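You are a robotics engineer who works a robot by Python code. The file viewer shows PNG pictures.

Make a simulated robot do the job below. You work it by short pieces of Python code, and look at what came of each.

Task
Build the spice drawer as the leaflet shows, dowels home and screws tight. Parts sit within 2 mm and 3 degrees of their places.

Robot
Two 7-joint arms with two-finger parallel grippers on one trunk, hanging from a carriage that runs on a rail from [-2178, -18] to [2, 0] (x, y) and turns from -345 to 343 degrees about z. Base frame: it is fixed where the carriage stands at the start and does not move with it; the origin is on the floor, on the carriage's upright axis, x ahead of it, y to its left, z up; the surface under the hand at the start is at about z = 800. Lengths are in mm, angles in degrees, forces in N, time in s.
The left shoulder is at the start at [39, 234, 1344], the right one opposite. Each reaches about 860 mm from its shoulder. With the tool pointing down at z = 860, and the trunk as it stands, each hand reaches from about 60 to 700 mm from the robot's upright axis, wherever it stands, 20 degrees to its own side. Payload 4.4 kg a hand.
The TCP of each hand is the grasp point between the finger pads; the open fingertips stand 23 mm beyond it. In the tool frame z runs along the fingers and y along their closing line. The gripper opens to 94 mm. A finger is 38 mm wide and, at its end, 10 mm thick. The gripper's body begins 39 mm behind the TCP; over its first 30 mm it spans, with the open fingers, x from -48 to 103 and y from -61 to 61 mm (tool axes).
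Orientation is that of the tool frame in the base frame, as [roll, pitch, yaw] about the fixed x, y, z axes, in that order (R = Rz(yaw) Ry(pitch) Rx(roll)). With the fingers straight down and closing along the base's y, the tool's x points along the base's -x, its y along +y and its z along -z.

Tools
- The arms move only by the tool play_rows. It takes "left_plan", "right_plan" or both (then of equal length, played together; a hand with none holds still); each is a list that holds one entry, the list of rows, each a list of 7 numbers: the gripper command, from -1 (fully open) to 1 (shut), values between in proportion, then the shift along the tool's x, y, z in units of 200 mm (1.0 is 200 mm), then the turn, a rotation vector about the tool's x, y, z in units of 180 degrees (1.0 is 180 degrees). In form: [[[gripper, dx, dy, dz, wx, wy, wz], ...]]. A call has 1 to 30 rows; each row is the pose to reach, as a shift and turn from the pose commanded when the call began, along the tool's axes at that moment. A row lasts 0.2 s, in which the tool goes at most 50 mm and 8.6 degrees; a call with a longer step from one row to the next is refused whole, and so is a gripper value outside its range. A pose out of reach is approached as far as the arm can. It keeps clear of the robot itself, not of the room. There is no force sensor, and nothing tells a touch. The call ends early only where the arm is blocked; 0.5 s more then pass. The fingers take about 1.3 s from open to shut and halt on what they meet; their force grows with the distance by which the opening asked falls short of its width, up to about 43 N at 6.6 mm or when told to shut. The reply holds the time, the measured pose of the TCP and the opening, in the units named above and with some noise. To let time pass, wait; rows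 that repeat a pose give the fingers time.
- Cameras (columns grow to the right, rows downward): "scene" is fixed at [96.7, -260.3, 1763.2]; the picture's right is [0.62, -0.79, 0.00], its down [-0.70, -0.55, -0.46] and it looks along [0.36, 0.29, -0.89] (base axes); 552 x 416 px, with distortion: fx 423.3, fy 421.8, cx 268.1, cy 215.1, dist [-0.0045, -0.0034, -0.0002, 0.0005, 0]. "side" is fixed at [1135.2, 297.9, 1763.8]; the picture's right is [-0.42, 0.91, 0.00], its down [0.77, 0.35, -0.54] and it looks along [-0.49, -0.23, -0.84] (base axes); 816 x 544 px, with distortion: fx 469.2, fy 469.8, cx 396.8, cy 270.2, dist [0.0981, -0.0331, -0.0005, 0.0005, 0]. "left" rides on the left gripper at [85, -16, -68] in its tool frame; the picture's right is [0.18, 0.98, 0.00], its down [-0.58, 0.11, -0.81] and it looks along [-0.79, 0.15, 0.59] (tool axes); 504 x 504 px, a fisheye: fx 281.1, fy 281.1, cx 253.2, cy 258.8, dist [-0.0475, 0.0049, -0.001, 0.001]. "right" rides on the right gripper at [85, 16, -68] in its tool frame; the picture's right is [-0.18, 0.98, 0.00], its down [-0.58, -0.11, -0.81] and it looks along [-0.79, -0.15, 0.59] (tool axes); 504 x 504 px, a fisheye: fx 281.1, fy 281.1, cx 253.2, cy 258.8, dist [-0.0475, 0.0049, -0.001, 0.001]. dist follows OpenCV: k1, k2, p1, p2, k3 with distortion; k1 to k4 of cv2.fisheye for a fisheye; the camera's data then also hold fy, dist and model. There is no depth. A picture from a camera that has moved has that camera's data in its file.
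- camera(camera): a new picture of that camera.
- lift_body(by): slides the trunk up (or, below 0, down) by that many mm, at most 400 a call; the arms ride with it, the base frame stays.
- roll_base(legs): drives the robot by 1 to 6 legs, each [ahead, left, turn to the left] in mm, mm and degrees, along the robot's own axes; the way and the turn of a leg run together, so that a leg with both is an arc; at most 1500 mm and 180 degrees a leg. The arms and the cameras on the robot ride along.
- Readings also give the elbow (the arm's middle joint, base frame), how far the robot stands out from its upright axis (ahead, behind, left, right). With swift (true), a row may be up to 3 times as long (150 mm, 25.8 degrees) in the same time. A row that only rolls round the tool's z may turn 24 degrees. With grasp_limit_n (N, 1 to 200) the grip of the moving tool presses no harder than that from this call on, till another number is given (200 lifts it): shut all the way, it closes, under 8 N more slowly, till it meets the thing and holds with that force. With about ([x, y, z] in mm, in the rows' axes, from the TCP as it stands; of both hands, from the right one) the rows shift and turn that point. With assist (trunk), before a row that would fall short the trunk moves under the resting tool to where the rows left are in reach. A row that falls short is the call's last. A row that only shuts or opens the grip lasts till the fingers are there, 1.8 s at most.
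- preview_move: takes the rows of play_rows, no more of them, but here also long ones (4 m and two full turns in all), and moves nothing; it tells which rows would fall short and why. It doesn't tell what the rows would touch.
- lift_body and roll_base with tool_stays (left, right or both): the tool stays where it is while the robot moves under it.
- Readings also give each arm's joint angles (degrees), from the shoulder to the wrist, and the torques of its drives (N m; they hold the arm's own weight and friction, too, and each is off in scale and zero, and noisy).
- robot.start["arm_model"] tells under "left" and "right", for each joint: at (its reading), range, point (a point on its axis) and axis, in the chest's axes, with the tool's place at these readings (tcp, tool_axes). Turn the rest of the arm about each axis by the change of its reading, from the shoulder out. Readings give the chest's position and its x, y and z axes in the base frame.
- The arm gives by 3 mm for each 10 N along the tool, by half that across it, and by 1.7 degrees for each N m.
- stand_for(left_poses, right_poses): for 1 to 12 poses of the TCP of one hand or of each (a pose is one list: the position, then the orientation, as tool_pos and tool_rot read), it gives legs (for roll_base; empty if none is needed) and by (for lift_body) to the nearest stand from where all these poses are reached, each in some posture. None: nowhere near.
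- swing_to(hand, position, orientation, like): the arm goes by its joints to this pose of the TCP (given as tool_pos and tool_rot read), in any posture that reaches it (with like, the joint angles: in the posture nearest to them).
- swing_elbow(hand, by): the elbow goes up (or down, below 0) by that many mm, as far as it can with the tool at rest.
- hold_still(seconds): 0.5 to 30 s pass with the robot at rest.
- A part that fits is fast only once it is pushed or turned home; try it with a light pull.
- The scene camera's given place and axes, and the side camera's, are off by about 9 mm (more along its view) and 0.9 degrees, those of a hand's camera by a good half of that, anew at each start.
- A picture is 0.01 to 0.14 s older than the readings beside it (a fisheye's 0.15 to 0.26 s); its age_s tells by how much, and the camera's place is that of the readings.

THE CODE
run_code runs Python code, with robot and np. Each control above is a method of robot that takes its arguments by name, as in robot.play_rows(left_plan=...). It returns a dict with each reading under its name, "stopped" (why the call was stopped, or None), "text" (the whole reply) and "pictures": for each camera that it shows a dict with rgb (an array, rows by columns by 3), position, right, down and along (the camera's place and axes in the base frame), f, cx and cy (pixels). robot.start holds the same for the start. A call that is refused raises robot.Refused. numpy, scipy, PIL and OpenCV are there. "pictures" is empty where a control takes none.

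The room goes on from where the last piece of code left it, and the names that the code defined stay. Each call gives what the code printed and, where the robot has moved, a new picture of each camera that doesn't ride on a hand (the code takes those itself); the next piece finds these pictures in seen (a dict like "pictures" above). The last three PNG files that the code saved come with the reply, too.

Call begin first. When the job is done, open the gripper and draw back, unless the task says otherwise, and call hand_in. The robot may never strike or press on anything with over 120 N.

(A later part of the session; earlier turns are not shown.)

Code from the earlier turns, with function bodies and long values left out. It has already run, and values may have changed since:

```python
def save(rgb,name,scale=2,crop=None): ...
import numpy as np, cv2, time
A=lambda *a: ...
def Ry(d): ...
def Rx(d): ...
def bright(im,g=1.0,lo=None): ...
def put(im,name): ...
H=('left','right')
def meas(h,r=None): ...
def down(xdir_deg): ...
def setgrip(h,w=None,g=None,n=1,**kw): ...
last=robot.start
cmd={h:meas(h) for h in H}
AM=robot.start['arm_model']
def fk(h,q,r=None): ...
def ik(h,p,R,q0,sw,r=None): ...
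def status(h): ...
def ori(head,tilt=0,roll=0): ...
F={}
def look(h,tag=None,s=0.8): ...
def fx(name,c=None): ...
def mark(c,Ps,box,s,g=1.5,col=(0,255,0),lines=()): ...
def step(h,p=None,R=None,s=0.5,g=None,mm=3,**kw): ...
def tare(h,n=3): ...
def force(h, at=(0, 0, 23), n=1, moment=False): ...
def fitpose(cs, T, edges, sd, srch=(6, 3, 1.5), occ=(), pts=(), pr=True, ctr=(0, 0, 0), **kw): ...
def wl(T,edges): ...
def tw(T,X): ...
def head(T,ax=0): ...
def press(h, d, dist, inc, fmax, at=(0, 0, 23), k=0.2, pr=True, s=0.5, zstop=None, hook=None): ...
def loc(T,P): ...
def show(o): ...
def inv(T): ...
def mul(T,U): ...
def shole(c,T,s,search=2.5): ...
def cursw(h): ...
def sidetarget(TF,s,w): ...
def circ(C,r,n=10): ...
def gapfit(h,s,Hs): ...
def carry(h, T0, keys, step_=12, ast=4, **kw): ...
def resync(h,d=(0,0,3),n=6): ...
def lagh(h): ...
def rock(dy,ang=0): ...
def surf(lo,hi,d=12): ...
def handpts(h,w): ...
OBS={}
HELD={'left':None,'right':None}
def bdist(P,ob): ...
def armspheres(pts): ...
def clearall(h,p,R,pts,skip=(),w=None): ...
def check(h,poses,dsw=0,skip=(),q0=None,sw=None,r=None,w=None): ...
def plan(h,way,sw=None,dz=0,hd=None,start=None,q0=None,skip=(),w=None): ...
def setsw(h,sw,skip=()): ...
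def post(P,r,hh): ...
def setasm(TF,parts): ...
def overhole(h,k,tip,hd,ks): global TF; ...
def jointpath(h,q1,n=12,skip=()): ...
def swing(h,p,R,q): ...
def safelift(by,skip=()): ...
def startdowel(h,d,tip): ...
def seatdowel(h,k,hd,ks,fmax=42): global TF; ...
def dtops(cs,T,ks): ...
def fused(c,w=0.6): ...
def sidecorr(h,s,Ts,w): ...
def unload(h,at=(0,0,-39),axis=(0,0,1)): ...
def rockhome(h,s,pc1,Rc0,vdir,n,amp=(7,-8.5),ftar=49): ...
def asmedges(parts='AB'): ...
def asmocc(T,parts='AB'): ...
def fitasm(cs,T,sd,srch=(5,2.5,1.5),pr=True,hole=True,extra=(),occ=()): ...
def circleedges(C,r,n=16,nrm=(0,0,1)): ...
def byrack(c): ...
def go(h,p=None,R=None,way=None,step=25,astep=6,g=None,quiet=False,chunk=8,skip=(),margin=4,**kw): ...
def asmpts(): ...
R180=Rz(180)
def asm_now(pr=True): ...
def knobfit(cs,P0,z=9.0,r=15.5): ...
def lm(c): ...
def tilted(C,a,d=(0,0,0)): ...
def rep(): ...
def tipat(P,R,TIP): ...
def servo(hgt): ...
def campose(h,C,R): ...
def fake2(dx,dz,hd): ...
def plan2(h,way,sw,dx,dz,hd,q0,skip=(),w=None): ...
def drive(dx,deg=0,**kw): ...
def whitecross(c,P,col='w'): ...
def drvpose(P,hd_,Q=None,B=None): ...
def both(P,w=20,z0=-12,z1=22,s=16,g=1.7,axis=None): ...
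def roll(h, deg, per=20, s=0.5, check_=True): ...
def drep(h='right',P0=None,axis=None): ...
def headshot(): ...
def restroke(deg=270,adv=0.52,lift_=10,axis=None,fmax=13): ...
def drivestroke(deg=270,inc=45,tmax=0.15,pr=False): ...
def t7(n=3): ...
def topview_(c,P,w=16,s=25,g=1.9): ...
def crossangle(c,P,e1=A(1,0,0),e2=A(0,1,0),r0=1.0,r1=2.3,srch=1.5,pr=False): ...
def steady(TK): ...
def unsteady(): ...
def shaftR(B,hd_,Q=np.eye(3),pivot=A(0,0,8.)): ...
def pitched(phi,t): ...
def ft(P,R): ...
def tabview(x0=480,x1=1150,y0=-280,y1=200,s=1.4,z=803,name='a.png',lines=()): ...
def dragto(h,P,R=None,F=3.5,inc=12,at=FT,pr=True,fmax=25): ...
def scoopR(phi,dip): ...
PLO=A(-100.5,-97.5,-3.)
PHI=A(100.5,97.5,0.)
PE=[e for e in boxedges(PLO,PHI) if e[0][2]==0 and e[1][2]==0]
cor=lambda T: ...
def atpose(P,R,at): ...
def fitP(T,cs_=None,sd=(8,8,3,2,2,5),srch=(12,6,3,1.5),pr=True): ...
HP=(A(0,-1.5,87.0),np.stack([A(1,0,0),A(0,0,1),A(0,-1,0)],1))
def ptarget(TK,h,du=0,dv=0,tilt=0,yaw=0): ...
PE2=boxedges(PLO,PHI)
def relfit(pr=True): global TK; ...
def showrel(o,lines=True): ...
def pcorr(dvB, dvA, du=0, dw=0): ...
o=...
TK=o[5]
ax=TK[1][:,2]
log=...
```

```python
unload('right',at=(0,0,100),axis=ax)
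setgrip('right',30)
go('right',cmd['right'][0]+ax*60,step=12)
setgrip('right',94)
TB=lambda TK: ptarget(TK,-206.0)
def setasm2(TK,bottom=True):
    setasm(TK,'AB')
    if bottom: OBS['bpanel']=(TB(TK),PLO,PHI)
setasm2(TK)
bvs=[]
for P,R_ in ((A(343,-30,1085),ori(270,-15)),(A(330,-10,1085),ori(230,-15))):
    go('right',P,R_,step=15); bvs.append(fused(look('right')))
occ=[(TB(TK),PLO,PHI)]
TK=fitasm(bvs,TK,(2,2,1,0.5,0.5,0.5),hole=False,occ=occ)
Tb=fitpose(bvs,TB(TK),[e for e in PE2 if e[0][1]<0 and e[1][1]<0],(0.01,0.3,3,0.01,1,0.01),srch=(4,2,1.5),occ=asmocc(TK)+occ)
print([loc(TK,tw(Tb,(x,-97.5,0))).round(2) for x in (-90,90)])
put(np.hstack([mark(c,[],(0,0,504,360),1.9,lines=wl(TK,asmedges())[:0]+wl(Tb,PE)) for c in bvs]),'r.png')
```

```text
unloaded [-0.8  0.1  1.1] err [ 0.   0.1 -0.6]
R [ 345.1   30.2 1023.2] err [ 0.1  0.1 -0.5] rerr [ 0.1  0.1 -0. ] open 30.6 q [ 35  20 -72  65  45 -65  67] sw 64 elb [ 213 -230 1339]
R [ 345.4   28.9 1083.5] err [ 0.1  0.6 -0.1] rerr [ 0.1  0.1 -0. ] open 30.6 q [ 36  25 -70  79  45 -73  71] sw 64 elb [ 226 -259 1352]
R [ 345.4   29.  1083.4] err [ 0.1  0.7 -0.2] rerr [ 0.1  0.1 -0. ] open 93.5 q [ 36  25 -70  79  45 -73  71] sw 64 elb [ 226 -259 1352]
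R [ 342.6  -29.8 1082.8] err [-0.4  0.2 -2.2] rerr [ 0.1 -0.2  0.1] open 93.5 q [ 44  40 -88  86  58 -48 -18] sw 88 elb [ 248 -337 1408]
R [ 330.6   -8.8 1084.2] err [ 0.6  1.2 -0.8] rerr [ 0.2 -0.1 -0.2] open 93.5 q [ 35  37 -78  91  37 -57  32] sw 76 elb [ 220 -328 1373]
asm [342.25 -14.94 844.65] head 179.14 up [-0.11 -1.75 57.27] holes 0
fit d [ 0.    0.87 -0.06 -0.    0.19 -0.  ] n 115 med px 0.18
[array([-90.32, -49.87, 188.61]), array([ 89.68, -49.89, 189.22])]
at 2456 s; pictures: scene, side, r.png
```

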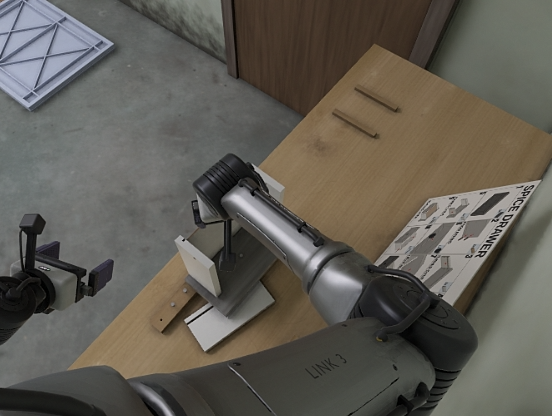

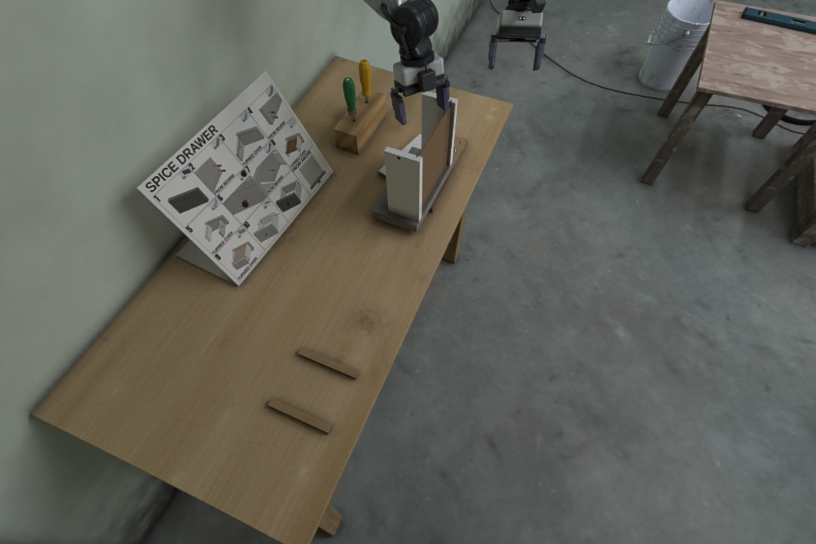

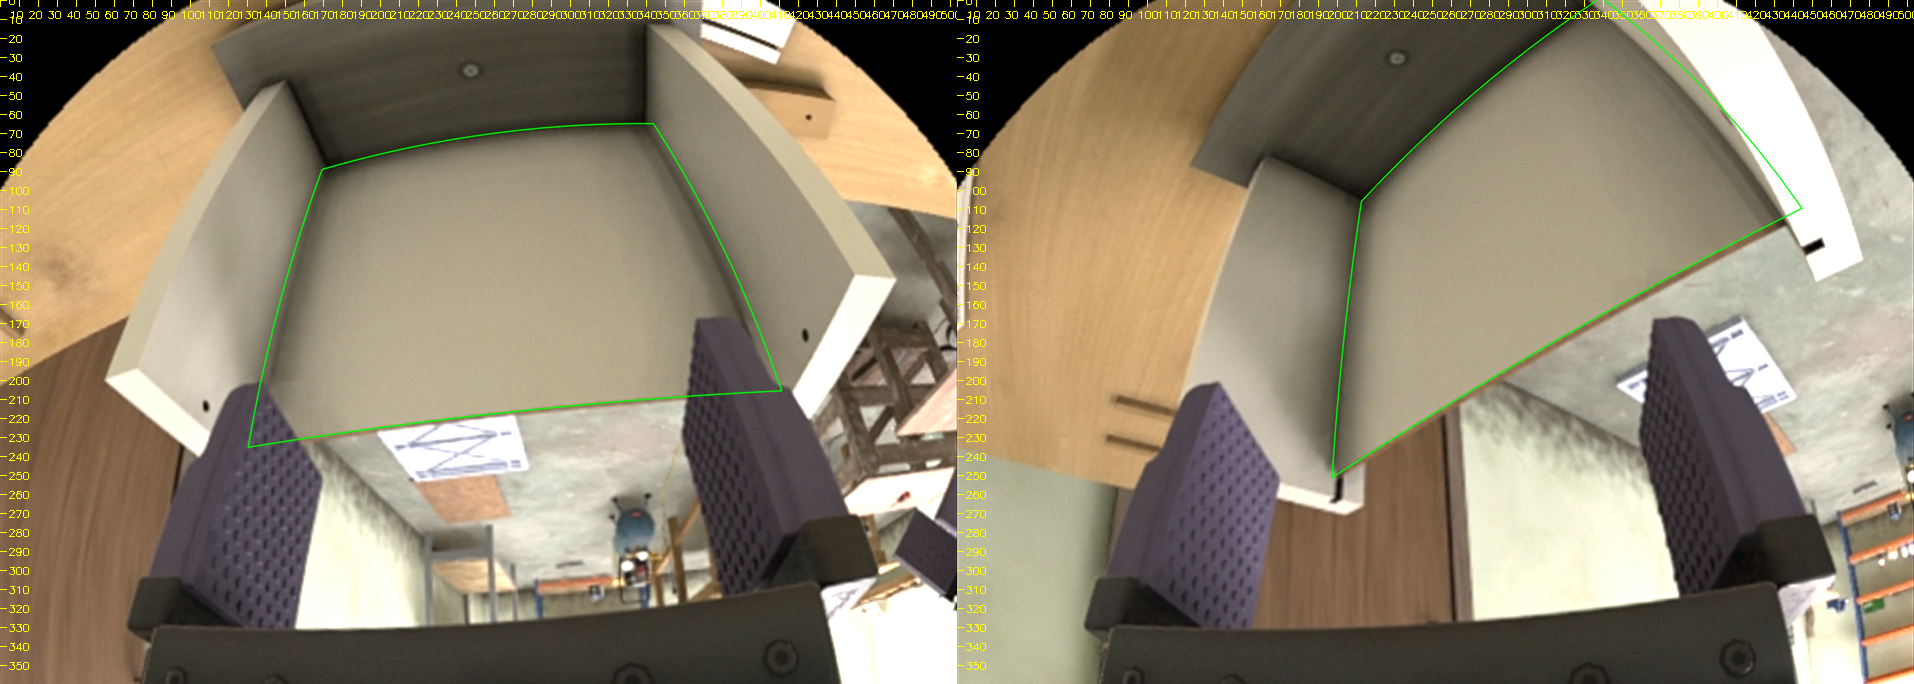

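```python
ALP=np.degrees(np.arctan(16/200.))
def sidepose(top,vdir,Prear,dz=0):
    # top: 'A' or 'B' uppermost; vdir: heading of the open top; Prear: table point under v=0 of the lower side's rear edge
    s=1 if top=='B' else -1; a=np.radians(vdir); v=A(np.cos(a),np.sin(a),0); u=A(0,0,s); w=np.cross(u,v)
    al=np.radians(ALP); w2=w*np.cos(al)-A(0,0,1)*np.sin(al); u2=np.cross(v,w2); R=np.stack([u2,v,w2],1)
    return (A(Prear[0],Prear[1],800+dz)-R@A(-110*s,0,200),R)
TS1=sidepose('A',180,(430,55)); print(TS1[0].round(1),TS1[1].round(2),tw(TS1,(126,0,0)).round(1),tw(TS1,(-110,-13,192.5)).round(1))
GA=(A(-102.5,-10,176),R180.T@down(270))   # tool pose in the assembly frame
def toolat(T,G=GA): return mul(T,G)
def fromtool(p,R,G=GA): return mul((A(p),R),inv(G))
W1=[toolat(TK),(toolat(TK)[0]+A(0,0,85),down(270)),(A(470,-40,1120),down(225)),(A(440,-70,1130),down(180)),(A(440,-30,1140),Rx(-30)@down(180)),(A(440,20,1125),Rx(-60)@down(180)),(toolat(TS1)[0]+A(0,0,25),toolat(TS1)[1]),toolat(TS1)]
for t in W1: print(t[0].round(),tw(fromtool(*t),asmpts()).min(0).round(),tw(fromtool(*t),asmpts()).max(0).round())
cz=last['chest position'][2]; x0=last['chest position'][0]
keep=dict(OBS)
for k in ('front','sideA','sideB','bpanel','knob'): OBS.pop(k,None)
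for X,ch,hd_,sw in ((-40,1500,8,60),(-40,1480,0,60),(0,1500,0,60),(0,1500,0,80)):
    print(X,ch,hd_,sw); q=A(38,-5,-100,70,44,-68,150)
    for i in range(len(W1)-1):
        if i in(0,2,4,6): q=plan2('left',W1[i:i+3],sw,X-x0,ch-cz,hd_,q)[3]
OBS.update(keep)
```

```text
[ 430.  -135.6  925.6] [[-0.   -1.    0.  ]
 [-0.08  0.    1.  ]
 [-1.    0.   -0.08]] [ 430.  -145.6  800. ] [ 443.    65.1 1019.9]
[ 445.  -12. 1021.] [215. -80. 817.] [ 469.   51. 1047.]
[ 445.  -12. 1106.] [216. -85. 904.] [ 468.   41. 1130.]
[ 470.  -40. 1120.] [ 257. -108.  918.] [ 524.  159. 1144.]
[ 440.  -70. 1130.] [367. -94. 928.] [ 493.  158. 1154.]
[ 440.  -30. 1140.] [ 367. -151.  851.] [ 493.  166. 1165.]
[ 440.   20. 1125.] [ 367. -167.  826.] [ 493.  147. 1143.]
[ 440.   48. 1039.] [ 367. -172.  825.] [ 493.   73. 1078.]
[ 440.   48. 1014.] [ 367. -172.  800.] [ 493.   73. 1053.]
-40 1500 8 60
[('fing-rack', 196), ('fing-back', 206), ('fing-table', 214)] res 0 lim [113  20  66  65 110  24  20] q [ 57  -3 -78  69  54 -90 105] elb [ 287.  232. 1303.]
[('body-green', 244), ('fing-green', 250), ('hand-leaf', 257)] res 0 lim [113  18  68  58  96  24  70] q [ 52  11 -74  86  68 -68  58] elb [ 258.  321. 1277.]
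[('body-rack', 159), ('fing-rack', 159), ('body-table', 171)] res 0 lim [103  35  73  43  10  46 117] q [ 37  12 -68  45 154 -69 -35] elb [ 191.  319. 1210.]
[('body-rack', 135), ('fing-rack', 135), ('body-table', 146)] res 0 lim [103  30  79  32   9  40 133] q [ 37   7 -68  34 155 -75 -39] elb [ 198.  287. 1207.]
-40 1480 0 60
[('fing-rack', 196), ('fing-back', 206), ('fing-table', 214)] res 0 lim [114  30  70  57 109  21  14] q [ 56   7 -73  80  55 -94 111] elb [ 316.  250. 1278.]
[('body-green', 244), ('fing-green', 250), ('hand-leaf', 257)] res 0 lim [114  28  72  48  98  20  64] q [ 50  21 -69  96  66 -70  65] elb [ 283.  341. 1257.]
[('body-rack', 159), ('fing-rack', 159), ('body-table', 171)] res 0 lim [ 96  45  79  47  12  49 110] q [ 30  23 -60  62 152 -61 -31] elb [ 191.  356. 1180.]
[('body-rack', 135), ('fing-rack', 135), ('body-table', 146)] res 0 lim [ 96  43  87  53  11  50 138] q [ 30  20 -60  55 153 -65 -34] elb [ 194.  337. 1175.]
0 1500 0 60
[('fing-rack', 196), ('fing-back', 206), ('fing-table', 214)] res 0 lim [112  32  68  51 111  21   9] q [ 53   9 -76  86  53 -94 117] elb [ 344.  263. 1281.]
[('body-green', 244), ('fing-green', 250), ('hand-leaf', 257)] res 0 lim [113  29  69  42 102  20  59] q [ 47  22 -71 102  62 -68  69] elb [ 309.  347. 1263.]
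[('body-rack', 159), ('fing-rack', 159), ('body-table', 171)] res 0 lim [ 91  47  77  42  13  50 106] q [ 25  25 -60  66 151 -59 -34] elb [ 202.  368. 1189.]
[('body-rack', 135), ('fing-rack', 135), ('body-table', 146)] res 0 lim [ 91  45  87  57  12  52 135] q [ 26  22 -60  59 152 -63 -37] elb [ 211.  349. 1186.]
0 1500 0 80
[('fing-rack', 196), ('fing-back', 206), ('fing-table', 214)] res 0 lim [104  33  49  51  98  34   1] q [ 66  10 -94  86  66 -81 124] elb [ 381.  268. 1346.]
[('body-green', 244), ('fing-green', 250), ('hand-leaf', 257)] res 0 lim [103  30  52  42  95  33  51] q [ 62  25 -92 102  69 -53  77] elb [ 351.  364. 1334.]
[('body-rack', 159), ('fing-rack', 159), ('body-table', 171)] res 0 lim [102  50  56  42 -11  59  98] q [ 36  28 -82  66 175 -56 -47] elb [ 246.  383. 1223.]
[('body-rack', 135), ('fing-rack', 135), ('body-table', 146)] res 0 lim [101  48  65  57 -11  55 123] q [ 35  25 -82  59 175 -60 -49] elb [ 246.  364. 1214.]
at 2456 s; pictures: none, as the robot has not moved
```

```python
import inspect
import os
print(sorted(os.listdir('/workdir/runs/start0'))[:200] if os.path.isdir('/workdir/runs/start0') else os.getcwd())
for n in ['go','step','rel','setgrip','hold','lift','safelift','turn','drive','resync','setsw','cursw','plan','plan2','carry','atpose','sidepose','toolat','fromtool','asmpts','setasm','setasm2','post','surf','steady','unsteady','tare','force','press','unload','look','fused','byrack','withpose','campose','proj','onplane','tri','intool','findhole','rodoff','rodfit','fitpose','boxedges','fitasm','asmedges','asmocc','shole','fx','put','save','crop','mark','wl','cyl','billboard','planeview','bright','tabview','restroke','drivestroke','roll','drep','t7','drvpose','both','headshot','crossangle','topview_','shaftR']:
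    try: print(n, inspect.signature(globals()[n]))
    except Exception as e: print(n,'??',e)
```

```text
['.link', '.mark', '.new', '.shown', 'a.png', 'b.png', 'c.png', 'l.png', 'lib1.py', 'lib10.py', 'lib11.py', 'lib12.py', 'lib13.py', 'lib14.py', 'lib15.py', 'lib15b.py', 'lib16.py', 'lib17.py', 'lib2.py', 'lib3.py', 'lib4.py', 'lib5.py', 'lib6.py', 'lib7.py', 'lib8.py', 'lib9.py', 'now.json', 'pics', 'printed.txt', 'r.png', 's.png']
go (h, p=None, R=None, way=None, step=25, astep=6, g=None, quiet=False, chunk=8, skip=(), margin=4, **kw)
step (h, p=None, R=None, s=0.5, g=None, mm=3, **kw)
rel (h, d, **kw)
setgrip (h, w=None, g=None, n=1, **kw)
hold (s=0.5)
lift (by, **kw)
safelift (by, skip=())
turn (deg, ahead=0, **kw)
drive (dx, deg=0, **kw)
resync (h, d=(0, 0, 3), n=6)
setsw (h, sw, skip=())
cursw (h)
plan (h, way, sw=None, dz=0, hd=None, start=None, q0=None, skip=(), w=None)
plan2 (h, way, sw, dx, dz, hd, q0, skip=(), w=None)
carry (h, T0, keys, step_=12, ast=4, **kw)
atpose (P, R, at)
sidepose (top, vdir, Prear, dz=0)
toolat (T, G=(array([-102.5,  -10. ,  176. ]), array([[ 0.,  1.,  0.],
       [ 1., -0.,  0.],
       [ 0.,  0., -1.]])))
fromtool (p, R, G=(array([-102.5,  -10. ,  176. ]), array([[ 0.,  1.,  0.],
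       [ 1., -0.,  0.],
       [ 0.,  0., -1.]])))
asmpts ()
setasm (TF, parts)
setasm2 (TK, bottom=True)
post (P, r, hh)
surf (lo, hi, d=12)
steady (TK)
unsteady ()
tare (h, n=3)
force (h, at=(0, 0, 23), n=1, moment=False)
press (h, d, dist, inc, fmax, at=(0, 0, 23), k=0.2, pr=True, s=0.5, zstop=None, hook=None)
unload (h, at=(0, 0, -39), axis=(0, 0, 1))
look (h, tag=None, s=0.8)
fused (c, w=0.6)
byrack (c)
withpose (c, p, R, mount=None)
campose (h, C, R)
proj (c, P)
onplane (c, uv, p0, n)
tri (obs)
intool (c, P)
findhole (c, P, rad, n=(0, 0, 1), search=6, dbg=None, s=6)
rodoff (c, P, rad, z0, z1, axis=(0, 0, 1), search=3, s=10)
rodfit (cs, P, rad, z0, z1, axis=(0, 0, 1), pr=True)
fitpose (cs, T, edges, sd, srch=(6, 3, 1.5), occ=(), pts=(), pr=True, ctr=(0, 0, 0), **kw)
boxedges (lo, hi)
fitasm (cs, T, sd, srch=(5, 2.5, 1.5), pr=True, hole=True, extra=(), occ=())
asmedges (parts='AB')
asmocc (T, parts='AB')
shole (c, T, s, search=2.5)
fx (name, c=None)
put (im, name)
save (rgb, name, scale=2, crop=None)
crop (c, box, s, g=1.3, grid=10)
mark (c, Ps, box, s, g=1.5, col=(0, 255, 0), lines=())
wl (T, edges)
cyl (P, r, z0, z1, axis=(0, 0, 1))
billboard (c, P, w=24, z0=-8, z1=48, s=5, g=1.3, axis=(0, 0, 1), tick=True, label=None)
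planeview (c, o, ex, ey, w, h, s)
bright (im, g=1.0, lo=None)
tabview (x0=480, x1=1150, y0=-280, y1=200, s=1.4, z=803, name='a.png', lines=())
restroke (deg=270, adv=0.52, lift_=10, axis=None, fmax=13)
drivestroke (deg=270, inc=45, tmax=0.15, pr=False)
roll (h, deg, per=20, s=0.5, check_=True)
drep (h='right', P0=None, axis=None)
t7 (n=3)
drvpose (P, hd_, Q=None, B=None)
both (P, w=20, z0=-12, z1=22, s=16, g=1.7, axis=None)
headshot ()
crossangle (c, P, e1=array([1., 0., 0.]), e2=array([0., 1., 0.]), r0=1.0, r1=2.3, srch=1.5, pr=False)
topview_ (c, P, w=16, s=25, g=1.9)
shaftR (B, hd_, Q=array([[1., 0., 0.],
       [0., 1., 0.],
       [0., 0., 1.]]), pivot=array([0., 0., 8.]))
at 2456 s; pictures: none, as the robot has not moved
```

```python
cS=fx('side'); cC=fx('scene'); cR=look('right'); cL=look('left')
save(cS['rgb'],'a.png',2); save(cC['rgb'],'b.png',2); put(np.hstack([cv2.resize(bright(c['rgb'],1.2),None,fx=1.6,fy=1.6,interpolation=cv2.INTER_CUBIC) for c in (cL,cR)]),'c.png')
print({k:(np.round(v[0][0]),round(head(v[0]),1),v[1],v[2]) for k,v in OBS.items()})
print(F)
```

```text
{'table': (array([0., 0., 0.]), 0.0, (-130, -490, 760), (1330, 125, 800)), 'block': (array([0., 0., 0.]), 0.0, (86, -292, 800), (270, -221, 871.5)), 'yellow': (array([0., 0., 0.]), 0.0, array([ 112. , -270.5,  800. ]), array([ 142. , -240.5,  998. ])), 'rack': (array([0., 0., 0.]), 0.0, (100, 15, 800), (383, 56, 819)), 'rscrews': (array([0., 0., 0.]), 0.0, (155, 28, 800), (208, 42, 845)), 'back': (array([233., -70., 800.]), -15.0, (-96, -44, 0), (96, 44, 15)), 'green': (array([0., 0., 0.]), 0.0, array([ 200., -272.,  800.]), array([ 234., -238.,  997.])), 'bat1': (array([0., 0., 0.]), 0.0, array([854., -71., 800.]), array([870.,  78., 812.])), 'bat2': (array([0., 0., 0.]), 0.0, array([974.,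 -71., 800.]), array([990.,  78., 812.])), 'knob': (array([0., 0., 0.]), 0.0, array([326.8, -27.9, 800. ]), array([358.8,   4.1, 818. ])), 'front': (array([341., -14., 844.]), 179.0, array([-126.,  -63.,  -26.]), array([126.,  63.,   0.])), 'sideB': (array([239., -12., 844.]), 179.0, array([ -7.5, -63. ,   0. ]), array([  7.5,  22. , 200. ])), 'sideA': (array([444., -15., 843.]), 179.0, array([ -7.5, -63. ,   0. ]), array([  7.5,  22. , 200. ])), 'bpanel': (array([343.,  33., 937.]), 179.0, array([-100.5,  -97.5,   -3. ]), array([100.5,  97.5,   0. ]))}
{'f1': array([528.79, -18.07, 827.27]), 'f2': array([535.88,  17.2 , 827.24]), 'fc': array([635.73,  -5.94, 827.2 ]), 'f3': array([729.9 , -58.66, 827.13]), 'f4': array([736.74, -23.25, 827.36]), 'r1': array([361.27,  36.63, 818.29]), 'r2': array([321.18,  36.22, 818.19]), 'r3': array([281.09,  35.83, 818.15]), 'r4': array([240.98,  35.48, 818.11]), 's1': array([ 390.89, -165.93,  814.84]), 's2': array([ 608.41, -171.94,  815.2 ]), 'r7': array([120.88,  34.25, 818.2 ])}
at 2458 s; pictures: scene, side, a.png, b.png, c.png
```

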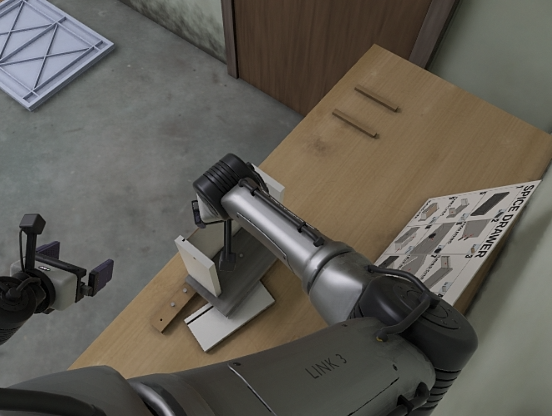

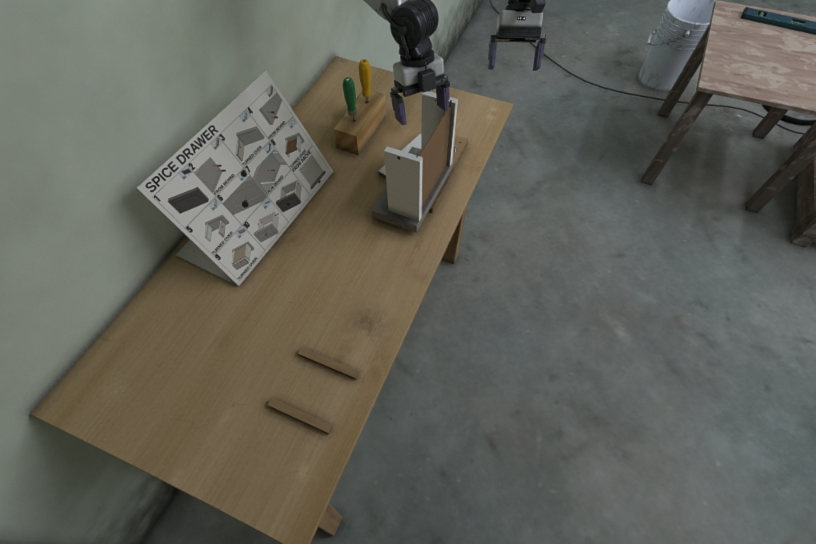

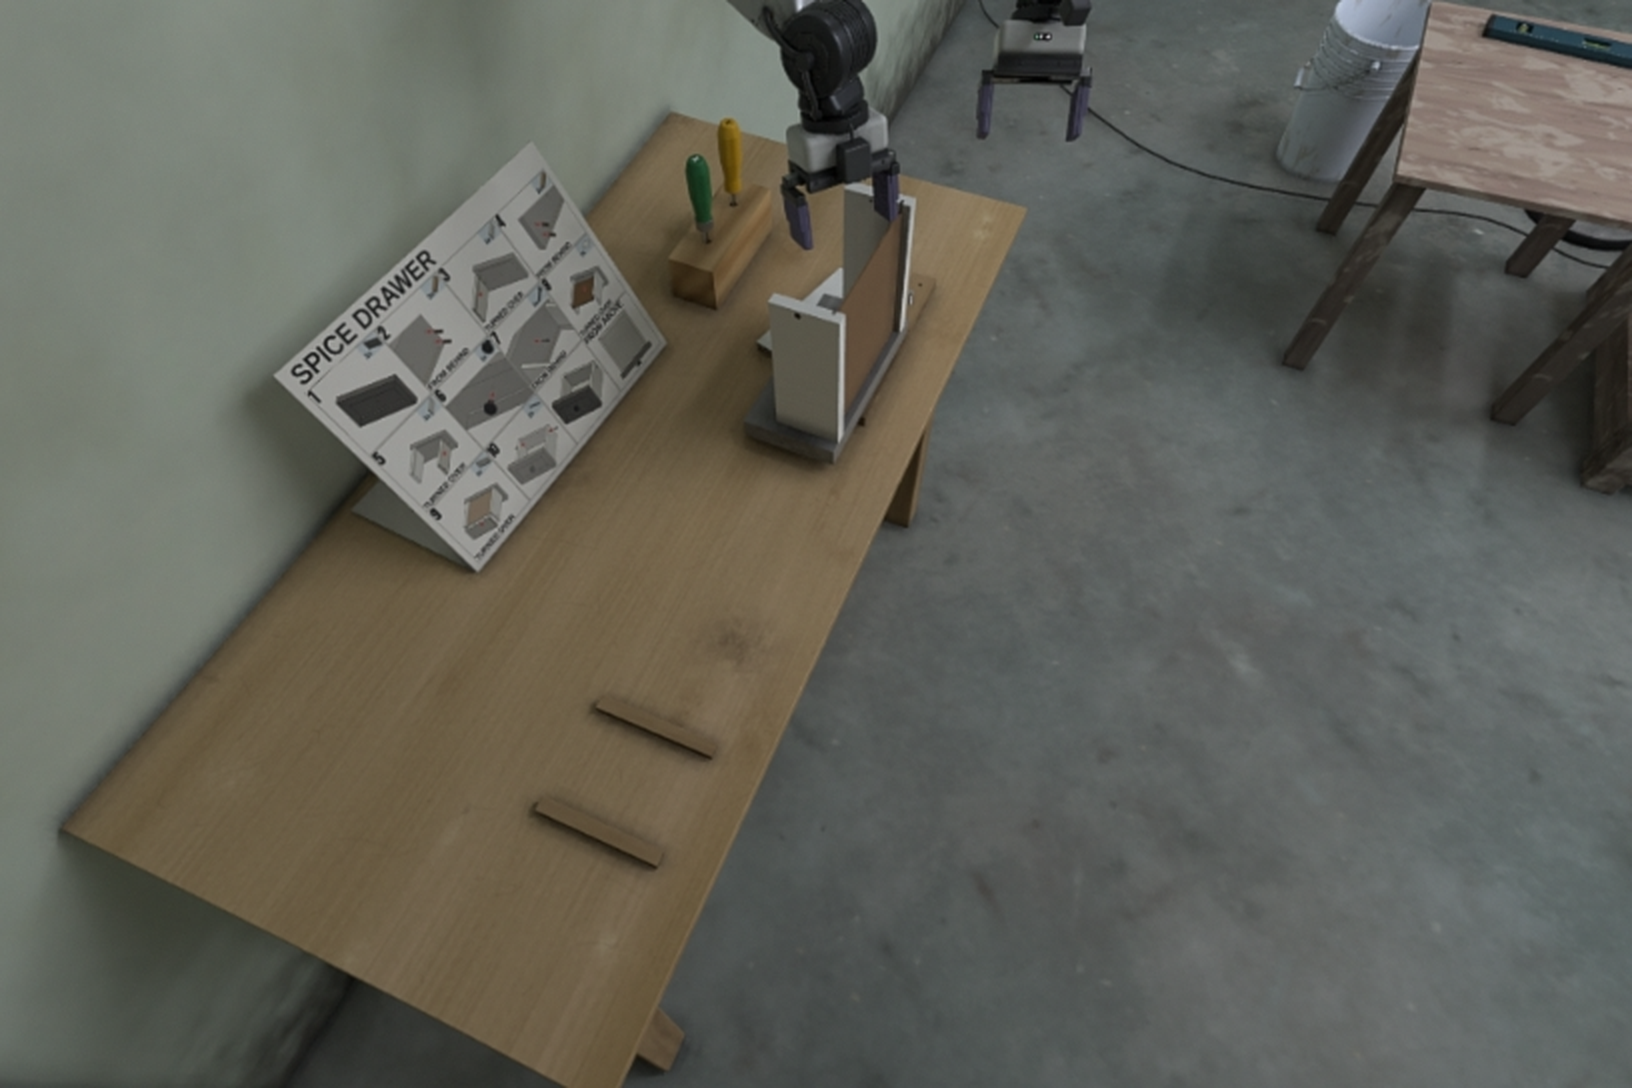

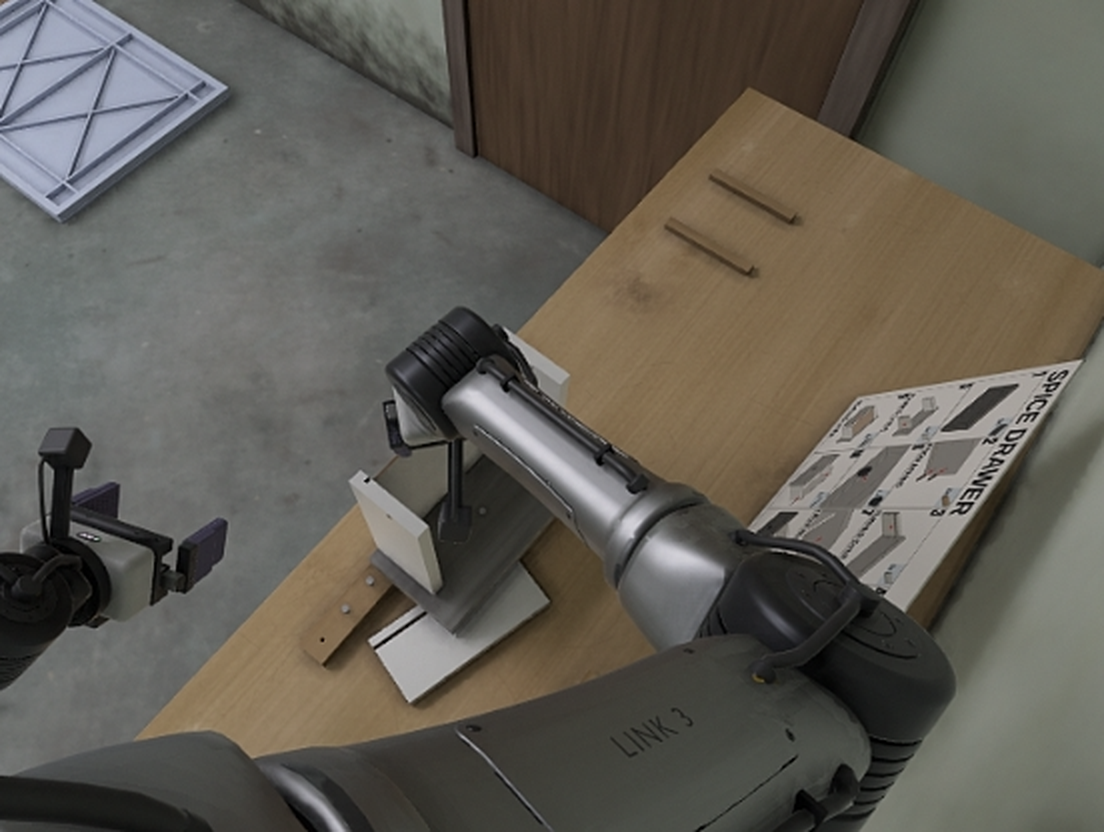

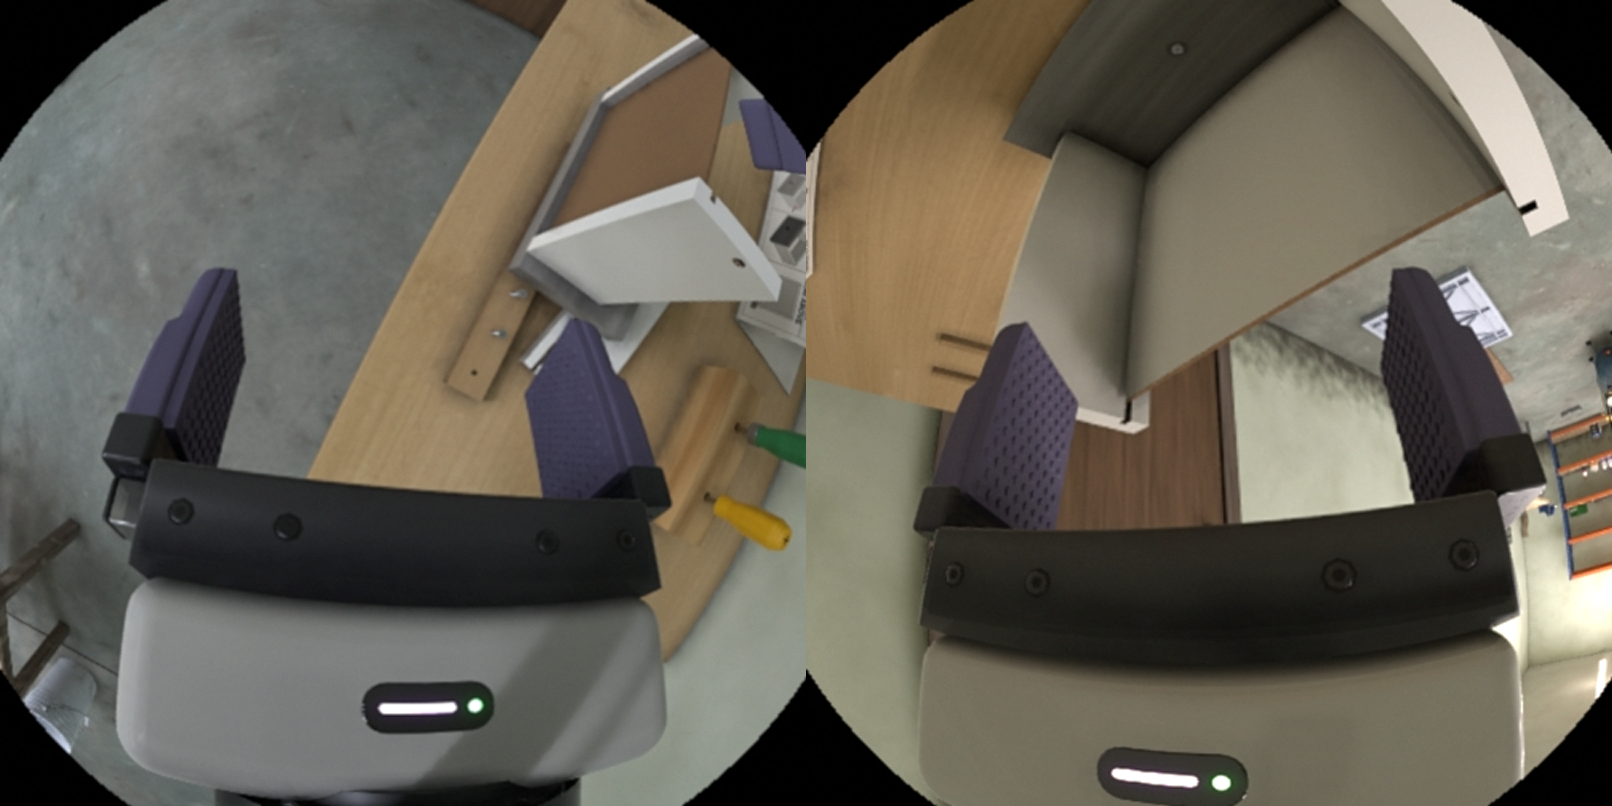

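```python
src='''
clearall0=globals().get('clearall0',clearall)
OTHER={'on':True,'fix':{}}
def handboxes(h,w):
    s=1 if h=='right' else -1; w=w/2
    B=[((-48,-61,-115),(38,61,-39)),((62,min(-6*s,38*s),-95),(105,max(-6*s,38*s),-48)),((30,min(0,30*s),-135),(90,max(0,30*s),-85))]
    Fi=[((-19,w,6),(19,w+10,23)),((-19,w,-18),(19,w+14,6)),((-21,w,-39),(26,w+17,-18))]
    Fi+=[((a[0],-b[1],a[2]),(b[0],-a[1],b[2])) for a,b in Fi]
    return B,Fi
_oc={}
def otherstate(h):
    o='left' if h=='right' else 'right'
    if o in OTHER['fix']: return OTHER['fix'][o]
    key=(o,last['time'] if 'time' in last else id(last))
    if _oc.get('k')!=key:
        p,R,pts,ax=fk(o,last[o+'_joint angles']); _oc['k']=key; _oc['v']=(o,meas(o),pts,last[o+'_opening'])
    return _oc['v']
def clearall(h,p,R,pts,skip=(),w=None):
    out=clearall0(h,p,R,pts,skip,w)
    if OTHER['on']:
        o,T,po,wo=otherstate(h); S,rad=armspheres(pts); So,ro=armspheres(po)
        b,f=handpts(h,last[h+'_opening'] if w is None else w); B=p+b@R.T; Fg=p+f@R.T
        Hd=None if HELD[h] is None else p+HELD[h]@R.T
        allp=np.vstack([B,Fg]+([] if Hd is None else [Hd]))
        out['arm-arm2']=(np.linalg.norm(S[4:,None]-So[None,4:],axis=2)-rad[4:,None]-ro[None,4:]).min()
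        out['hand-arm2']=(np.linalg.norm(allp[:,None]-So[None],axis=2)-ro[None]).min()
        Bo,Fo=handboxes(o,wo)
        out['arm-hand2']=min((bdist(S,(T,lo,hi))-rad).min() for lo,hi in Bo+Fo)
        out['hand-hand2']=min(bdist(np.vstack([B,Fg]),(T,lo,hi)).min() for lo,hi in Bo+Fo)+1
        if Hd is not None and 'hand2' not in skip: out['held-hand2']=min(bdist(Hd,(T,lo,hi)).min() for lo,hi in Bo+Fo)
    return out
'''
open('lib18.py','w').write(src); exec(src)
print([k for k in last.keys()]); print(last['chest position'], last['robot x, y, heading'])
for h in H: status(h); print(cursw(h), fk(h,last[h+'_joint angles'])[2][1])
print(A(AM['left']['range']))
print(W1)
print(TS1)
PR=[(A(330,-10,1130),cmd['right'][1]),(A(200,-130,1170),down(165))]
plan('right',PR)
```

```text
['stopped', 'text', 'time', 'left_tool_pos', 'left_tool_rot', 'left_opening', 'left_joint angles', 'left_joint torques', 'left_elbow', 'right_tool_pos', 'right_tool_rot', 'right_opening', 'right_joint angles', 'right_joint torques', 'right_elbow', 'trunk travel left (down, up)', 'robot x, y, heading', 'stands out', 'chest position', 'chest axes', 'pictures']
[-143.4, -0.2, 1629.6] [-142.2, -1.8, 20.1]
L [  90.1  129.  1080.2] err [ 0.1 -1.   0.2] rerr [-0.1  0.2 -0.3] open 94.1 q [  40   16 -124  103  -13  -92  -57] sw 68 elb [  -4  384 1337]
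68.48425108268708 [-185.92  233.76 1629.6 ]
R [ 330.5   -8.6 1084. ] err [ 0.5  1.4 -1. ] rerr [-0.  -0.  -0.1] open 93.5 q [ 35  37 -78  91  37 -57  32] sw 76 elb [ 220 -328 1373]
75.55687265208452 [ -25.73 -206.72 1629.6 ]
[[ -66.  170.]
 [ -23.  147.]
 [-147.  147.]
 [   2.  144.]
 [-164.  164.]
 [-115.  115.]
 [-172.  172.]]
[(array([ 444.55,  -11.86, 1021.02]), array([[-0.01, -1.  ,  0.  ],
       [-1.  ,  0.02,  0.03],
       [-0.03, -0.  , -1.  ]])), (array([ 444.55,  -11.86, 1106.02]), array([[-0., -1.,  0.],
       [-1.,  0.,  0.],
       [ 0.,  0., -1.]])), (array([ 470.,  -40., 1120.]), array([[-0.71, -0.71,  0.  ],
       [-0.71,  0.71,  0.  ],
       [ 0.  ,  0.  , -1.  ]])), (array([ 440.,  -70., 1130.]), array([[-1.,  0.,  0.],
       [ 0.,  1.,  0.],
       [ 0.,  0., -1.]])), (array([ 440.,  -30., 1140.]), array([[-1.  ,  0.  ,  0.  ],
       [ 0.  ,  0.87, -0.5 ],
       [-0.  , -0.5 , -0.87]])), (array([ 440.,   20., 1125.]), array([[-1.  ,  0.  ,  0.  ],
       [ 0.  ,  0.5 , -0.87],
       [-0.  , -0.87, -0.5 ]])), (array([ 440.  ,   48.02, 1038.74]), array([[-1.  ,  0.  , -0.  ],
       [ 0.  , -0.08, -1.  ],
       [-0.  , -1.  ,  0.08]])), (array([ 440.  ,   48.02, 1013.74]), array([[-1.  ,  0.  , -0.  ],
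       [ 0.  , -0.08, -1.  ],
       [-0.  , -1.  ,  0.08]]))]
(array([ 430.  , -135.59,  925.6 ]), array([[-0.  , -1.  ,  0.  ],
       [-0.08,  0.  ,  1.  ],
       [-1.  ,  0.  , -0.08]]))
[('arm-wall', -24), ('fing-bpanel', 43), ('fing-sideB', 43)] res 0 lim [ 83  61  69  19 125  33  72] q [ 17  54 -63 125  38 -82 100]
at 2458 s; pictures: none, as the robot has not moved
```

```python
def stand(x,hd,cz): return dict(dx=x-last['robot x, y, heading'][0],dz=cz-last['chest position'][2],hd=hd)
def ikat(h,p,R,sw,st,q0=None,skip=(),w=None,pr=True):
    r=fake2(**st); q,pts,e=ik(h,A(p),R,A(last[h+'_joint angles'] if q0 is None else q0),sw,r)
    OTHER['on']=False
    try: o=clearall(h,A(p),R,pts,skip,w)
    finally: OTHER['on']=True
    rg=A(AM[h]['range']); lim=np.minimum(q-rg[:,0],rg[:,1]-q); k=min(o,key=o.get)
    if pr: print(h[0],np.round(p),'sw',sw,'res',round(e),'q',q.round().astype(int),'lim',round(lim.min()),'elb',pts[3].round(),k,round(o[k]))
    return q,pts,e,lim.min(),o[k]
S1=stand(-40,4,1490)
for P in ((200,-130,1170),(200,-180,1200),(280,-180,1200)):
    for sw in (0,15,30,45): ikat('right',P,down(165),sw,S1)
print('pick')
for sw in (0,15,30,45): ikat('right',(233,-70,822),down(165),sw,S1,skip=('back','table'))
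print('hand-over')
for P in ((250,60,1100),(250,120,1100),(200,120,1050),(300,100,1100)):
    for sw in (15,45,70): ikat('right',P,ori(90,90),sw,S1,q0=(30,40,-50,100,40,-60,100))
```

```text
r [ 200 -130 1170] sw 0 res 0 q [  -9    4  -24  147    0 -137   44] lim -22 elb [ -15. -248. 1116.] arm-yellow 82
r [ 200 -130 1170] sw 15 res 0 q [  -3   16  -32  147   17 -135   65] lim -20 elb [  30. -317. 1125.] arm-yellow 67
r [ 200 -130 1170] sw 30 res 0 q [   6   27  -42  147   31 -129   83] lim -14 elb [  84. -376. 1150.] arm-wall 46
r [ 200 -130 1170] sw 45 res 0 q [  18   36  -55  147   41 -120   98] lim -5 elb [ 143. -419. 1191.] arm-wall 3
r [ 200 -180 1200] sw 0 res 0 q [  -8    2  -11  153    0 -145   30] lim -30 elb [  -6. -237. 1115.] arm-yellow 75
r [ 200 -180 1200] sw 15 res 0 q [  -5   15  -18  153   20 -142   55] lim -27 elb [  22. -316. 1124.] arm-yellow 71
r [ 200 -180 1200] sw 30 res 0 q [   1   27  -27  153   36 -135   75] lim -20 elb [  60. -387. 1151.] arm-wall 35
r [ 200 -180 1200] sw 45 res 0 q [  10   39  -38  153   46 -125   90] lim -10 elb [ 106. -444. 1194.] arm-wall -22
r [ 280 -180 1200] sw 0 res 0 q [   3    0   -7  141    0 -144   26] lim -29 elb [  66. -221. 1118.] arm-yellow 39
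r [ 280 -180 1200] sw 15 res 0 q [   6   13  -14  141   22 -141   50] lim -26 elb [  86. -300. 1128.] arm-yellow 44
r [ 280 -180 1200] sw 30 res 0 q [  10   25  -23  141   38 -133   69] lim -18 elb [ 114. -372. 1156.] arm-wall 50
r [ 280 -180 1200] sw 45 res 0 q [  17   37  -34  141   50 -123   82] lim -8 elb [ 147. -432. 1201.] arm-wall -10
pick
r [233 -70 822] sw 0 res 0 q [ -8   5 -32  81   0 -72  51] lim 28 elb [  -8. -248. 1115.] arm-sideB -36
r [233 -70 822] sw 15 res 0 q [ -2  12 -45  81   7 -71  62] lim 35 elb [  28. -287. 1119.] arm-sideB -36
r [233 -70 822] sw 30 res 0 q [  5  18 -59  81  15 -69  73] lim 41 elb [  71. -315. 1128.] arm-sideB -36
r [233 -70 822] sw 45 res 0 q [ 14  21 -74  81  21 -66  84] lim 44 elb [ 119. -332. 1143.] arm-sideB -36
hand-over
r [ 250   60 1100] sw 15 res 0 q [ -7  15 -35 106  97 -49  92] lim 38 elb [   2. -314. 1124.] body-sideB 6
r [ 250   60 1100] sw 45 res 0 q [ 11  30 -63 106 126 -25  76] lim 38 elb [ 107. -389. 1162.] body-sideB 6
r [ 250   60 1100] sw 70 res 0 q [ 33  34 -91 106 195 -17  18] lim -31 elb [ 204. -405. 1215.] body-sideB 6
r [ 250  120 1100] sw 15 res 0 q [  0  13 -46 101  97 -39  93] lim 36 elb [  41. -293. 1120.] arm-sideB -12
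r [ 250  120 1100] sw 45 res 0 q [ 20  24 -73 101 135 -16  70] lim 29 elb [ 151. -348. 1160.] arm-sideB -12
r [ 250  120 1100] sw 70 res 0 q [ 39  25 -99 101 225 -16  -8] lim -61 elb [ 243. -348. 1215.] arm-sideB -12
r [ 200  120 1050] sw 15 res 0 q [ -2  16 -53  97 109 -33  76] lim 39 elb [  25. -309. 1122.] arm-sideB -35
r [ 200  120 1050] sw 45 res 0 q [ 18  24 -82  97 167 -16  33] lim -3 elb [ 139. -346. 1154.] arm-sideB -35
r [ 200  120 1050] sw 70 res 0 q [  37   22 -108   97  235  -24  -21] lim -71 elb [ 231. -331. 1199.] arm-sideB -35
r [ 300  100 1100] sw 15 res 0 q [  2  11 -38  97  98 -47  93] lim 34 elb [  56. -279. 1119.] body-sideB 6
r [ 300  100 1100] sw 45 res 0 q [ 19  24 -65  97 129 -26  77] lim 35 elb [ 152. -347. 1160.] body-sideB 6
r [ 300  100 1100] sw 70 res 0 q [ 38  27 -91  97 193 -18  25] lim -29 elb [ 237. -361. 1216.] body-sideB 6
at 2458 s; pictures: none, as the robot has not moved
```

```python
for P,R in (((180,-130,1080),ori(165,-30)),((200,-130,1100),ori(180,-40)),((180,-120,1100),ori(200,-45)),((170,-90,1080),ori(220,-45)),((150,-110,1050),ori(165,0)),((150,-110,1080),ori(165,-15))):
    for sw in (15,30): ikat('right',P,R,sw,S1)
```

```text
r [ 180 -130 1080] sw 15 res 0 q [ -10   32  -59  139  -23 -101   77] lim 5 elb [ -13. -409. 1160.] arm-wall 13
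r [ 180 -130 1080] sw 30 res 0 q [   5   37  -75  139  -16 -106   92] lim 5 elb [  64. -431. 1175.] arm-wall -9
r [ 200 -130 1100] sw 15 res 0 q [-15  34 -54 141 -29 -87  63] lim 3 elb [ -36. -425. 1172.] arm-wall -3
r [ 200 -130 1100] sw 30 res 0 q [  0  40 -70 141 -27 -94  76] lim 3 elb [  41. -450. 1186.] arm-wall -28
r [ 180 -120 1100] sw 15 res 0 q [-21  40 -52 142 -29 -67  51] lim 2 elb [ -61. -457. 1200.] arm-wall -35
r [ 180 -120 1100] sw 30 res 0 q [ -5  46 -70 142 -31 -75  64] lim 2 elb [  17. -482. 1210.] arm-wall -60
r [ 170  -90 1080] sw 15 res 0 q [-25  37 -45 138 -13 -53  25] lim 6 elb [ -84. -445. 1197.] arm-wall -23
r [ 170  -90 1080] sw 30 res 0 q [-11  45 -62 138 -20 -57  42] lim 6 elb [ -10. -477. 1207.] arm-wall -55
r [ 150 -110 1050] sw 15 res 0 q [ -12   26  -46  134    9 -107   72] lim 8 elb [ -28. -376. 1146.] arm-wall 46
r [ 150 -110 1050] sw 30 res 0 q [  -1   34  -59  134   16 -104   87] lim 10 elb [  40. -414. 1163.] arm-wall 8
r [ 150 -110 1080] sw 15 res 0 q [  -8   30  -59  140   -7 -108   80] lim 4 elb [  -2. -395. 1152.] arm-wall 27
r [ 150 -110 1080] sw 30 res 0 q [   7   35  -74  140    1 -109   95] lim 4 elb [  75. -417. 1169.] arm-wall 5
at 2458 s; pictures: none, as the robot has not moved
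```

```python
for sw in (15,30): ikat('right',(110,-90,960),down(165),sw,S1)
go('right',A(330,-10,1125))
setsw('right',35)
PR=[(A(200,-60,1125),down(190)),(A(115,-85,1110),down(170)),(A(110,-90,1000),down(165))]
plan('right',PR)
```

```text
r [110 -90 960] sw 15 res 0 q [ -8  30 -62 120   6 -90  85] lim 24 elb [  -6. -394. 1152.] arm-wall 28
r [110 -90 960] sw 30 res 0 q [  5  34 -78 120  12 -88  98] lim 24 elb [  66. -411. 1164.] arm-wall 11
R [ 330.7  -10.8 1123.3] err [ 0.7 -0.8 -1.7] rerr [-0.  -0.  -0.1] open 93.5 q [ 37  39 -77  98  38 -62  33] sw 75 elb [ 228 -342 1387]
sw 75 -> 38
[('arm-wall', 25), ('fing-sideB', 57), ('body-sideB', 60)] res 0 lim [ 59  48  95  23 140  21  85] q [ -7  30 -52 100  14 -72  87]
at 2460 s; pictures: scene, side
```

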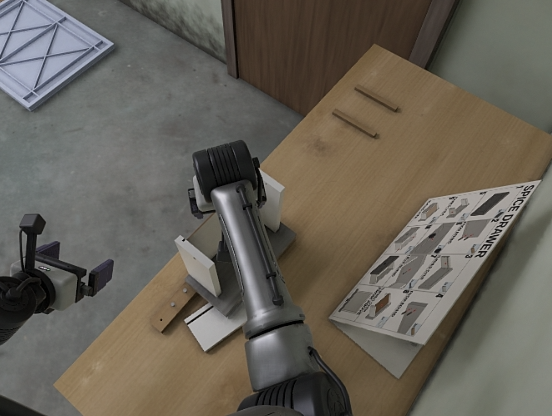

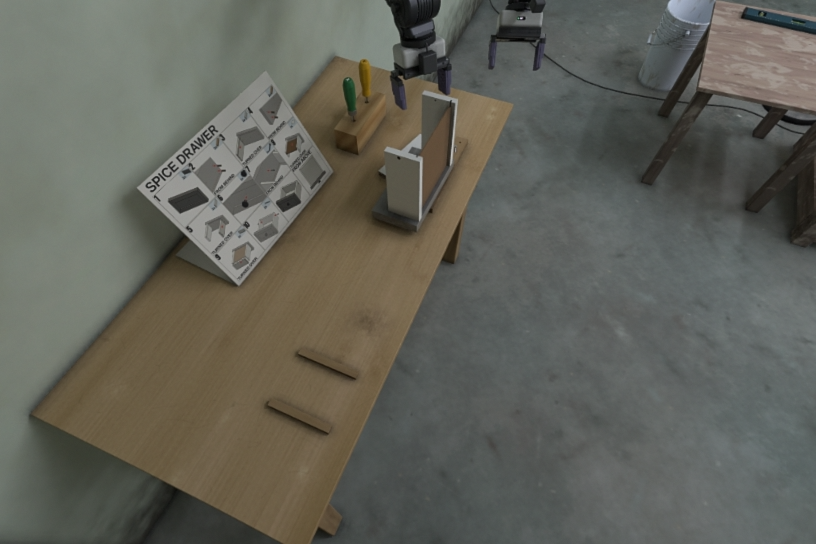

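```python
setsw('right',24)
go('right',way=PR,chunk=5)
print(cursw('right'))
if cursw('right')>25: setsw('right',18)
bk=[look('right')]
go('right',A(105,-60,900),down(165),chunk=5)
bk.append(look('right'))
put(np.hstack([cv2.resize(bright(c['rgb'],1.2),None,fx=1.8,fy=1.8,interpolation=cv2.INTER_CUBIC) for c in bk]),'a.png')
```

```text
sw 38 -> 27
R [109.5 -89.8 998.8] err [-0.5  0.2 -1.2] rerr [ 0.   0.1 -0. ] open 93.5 q [-24   4 -14 100  -2 -75  50] sw -7 elb [-142 -269 1278]
-6.900870219616249
R [104.7 -58.  899.9] err [-0.3  2.  -0.1] rerr [0.  0.1 0. ] open 93.5 q [-16  -1 -15  73  -6 -58  52] sw -15 elb [ -99 -217 1262]
at 2469 s; pictures: scene, side, a.png
```

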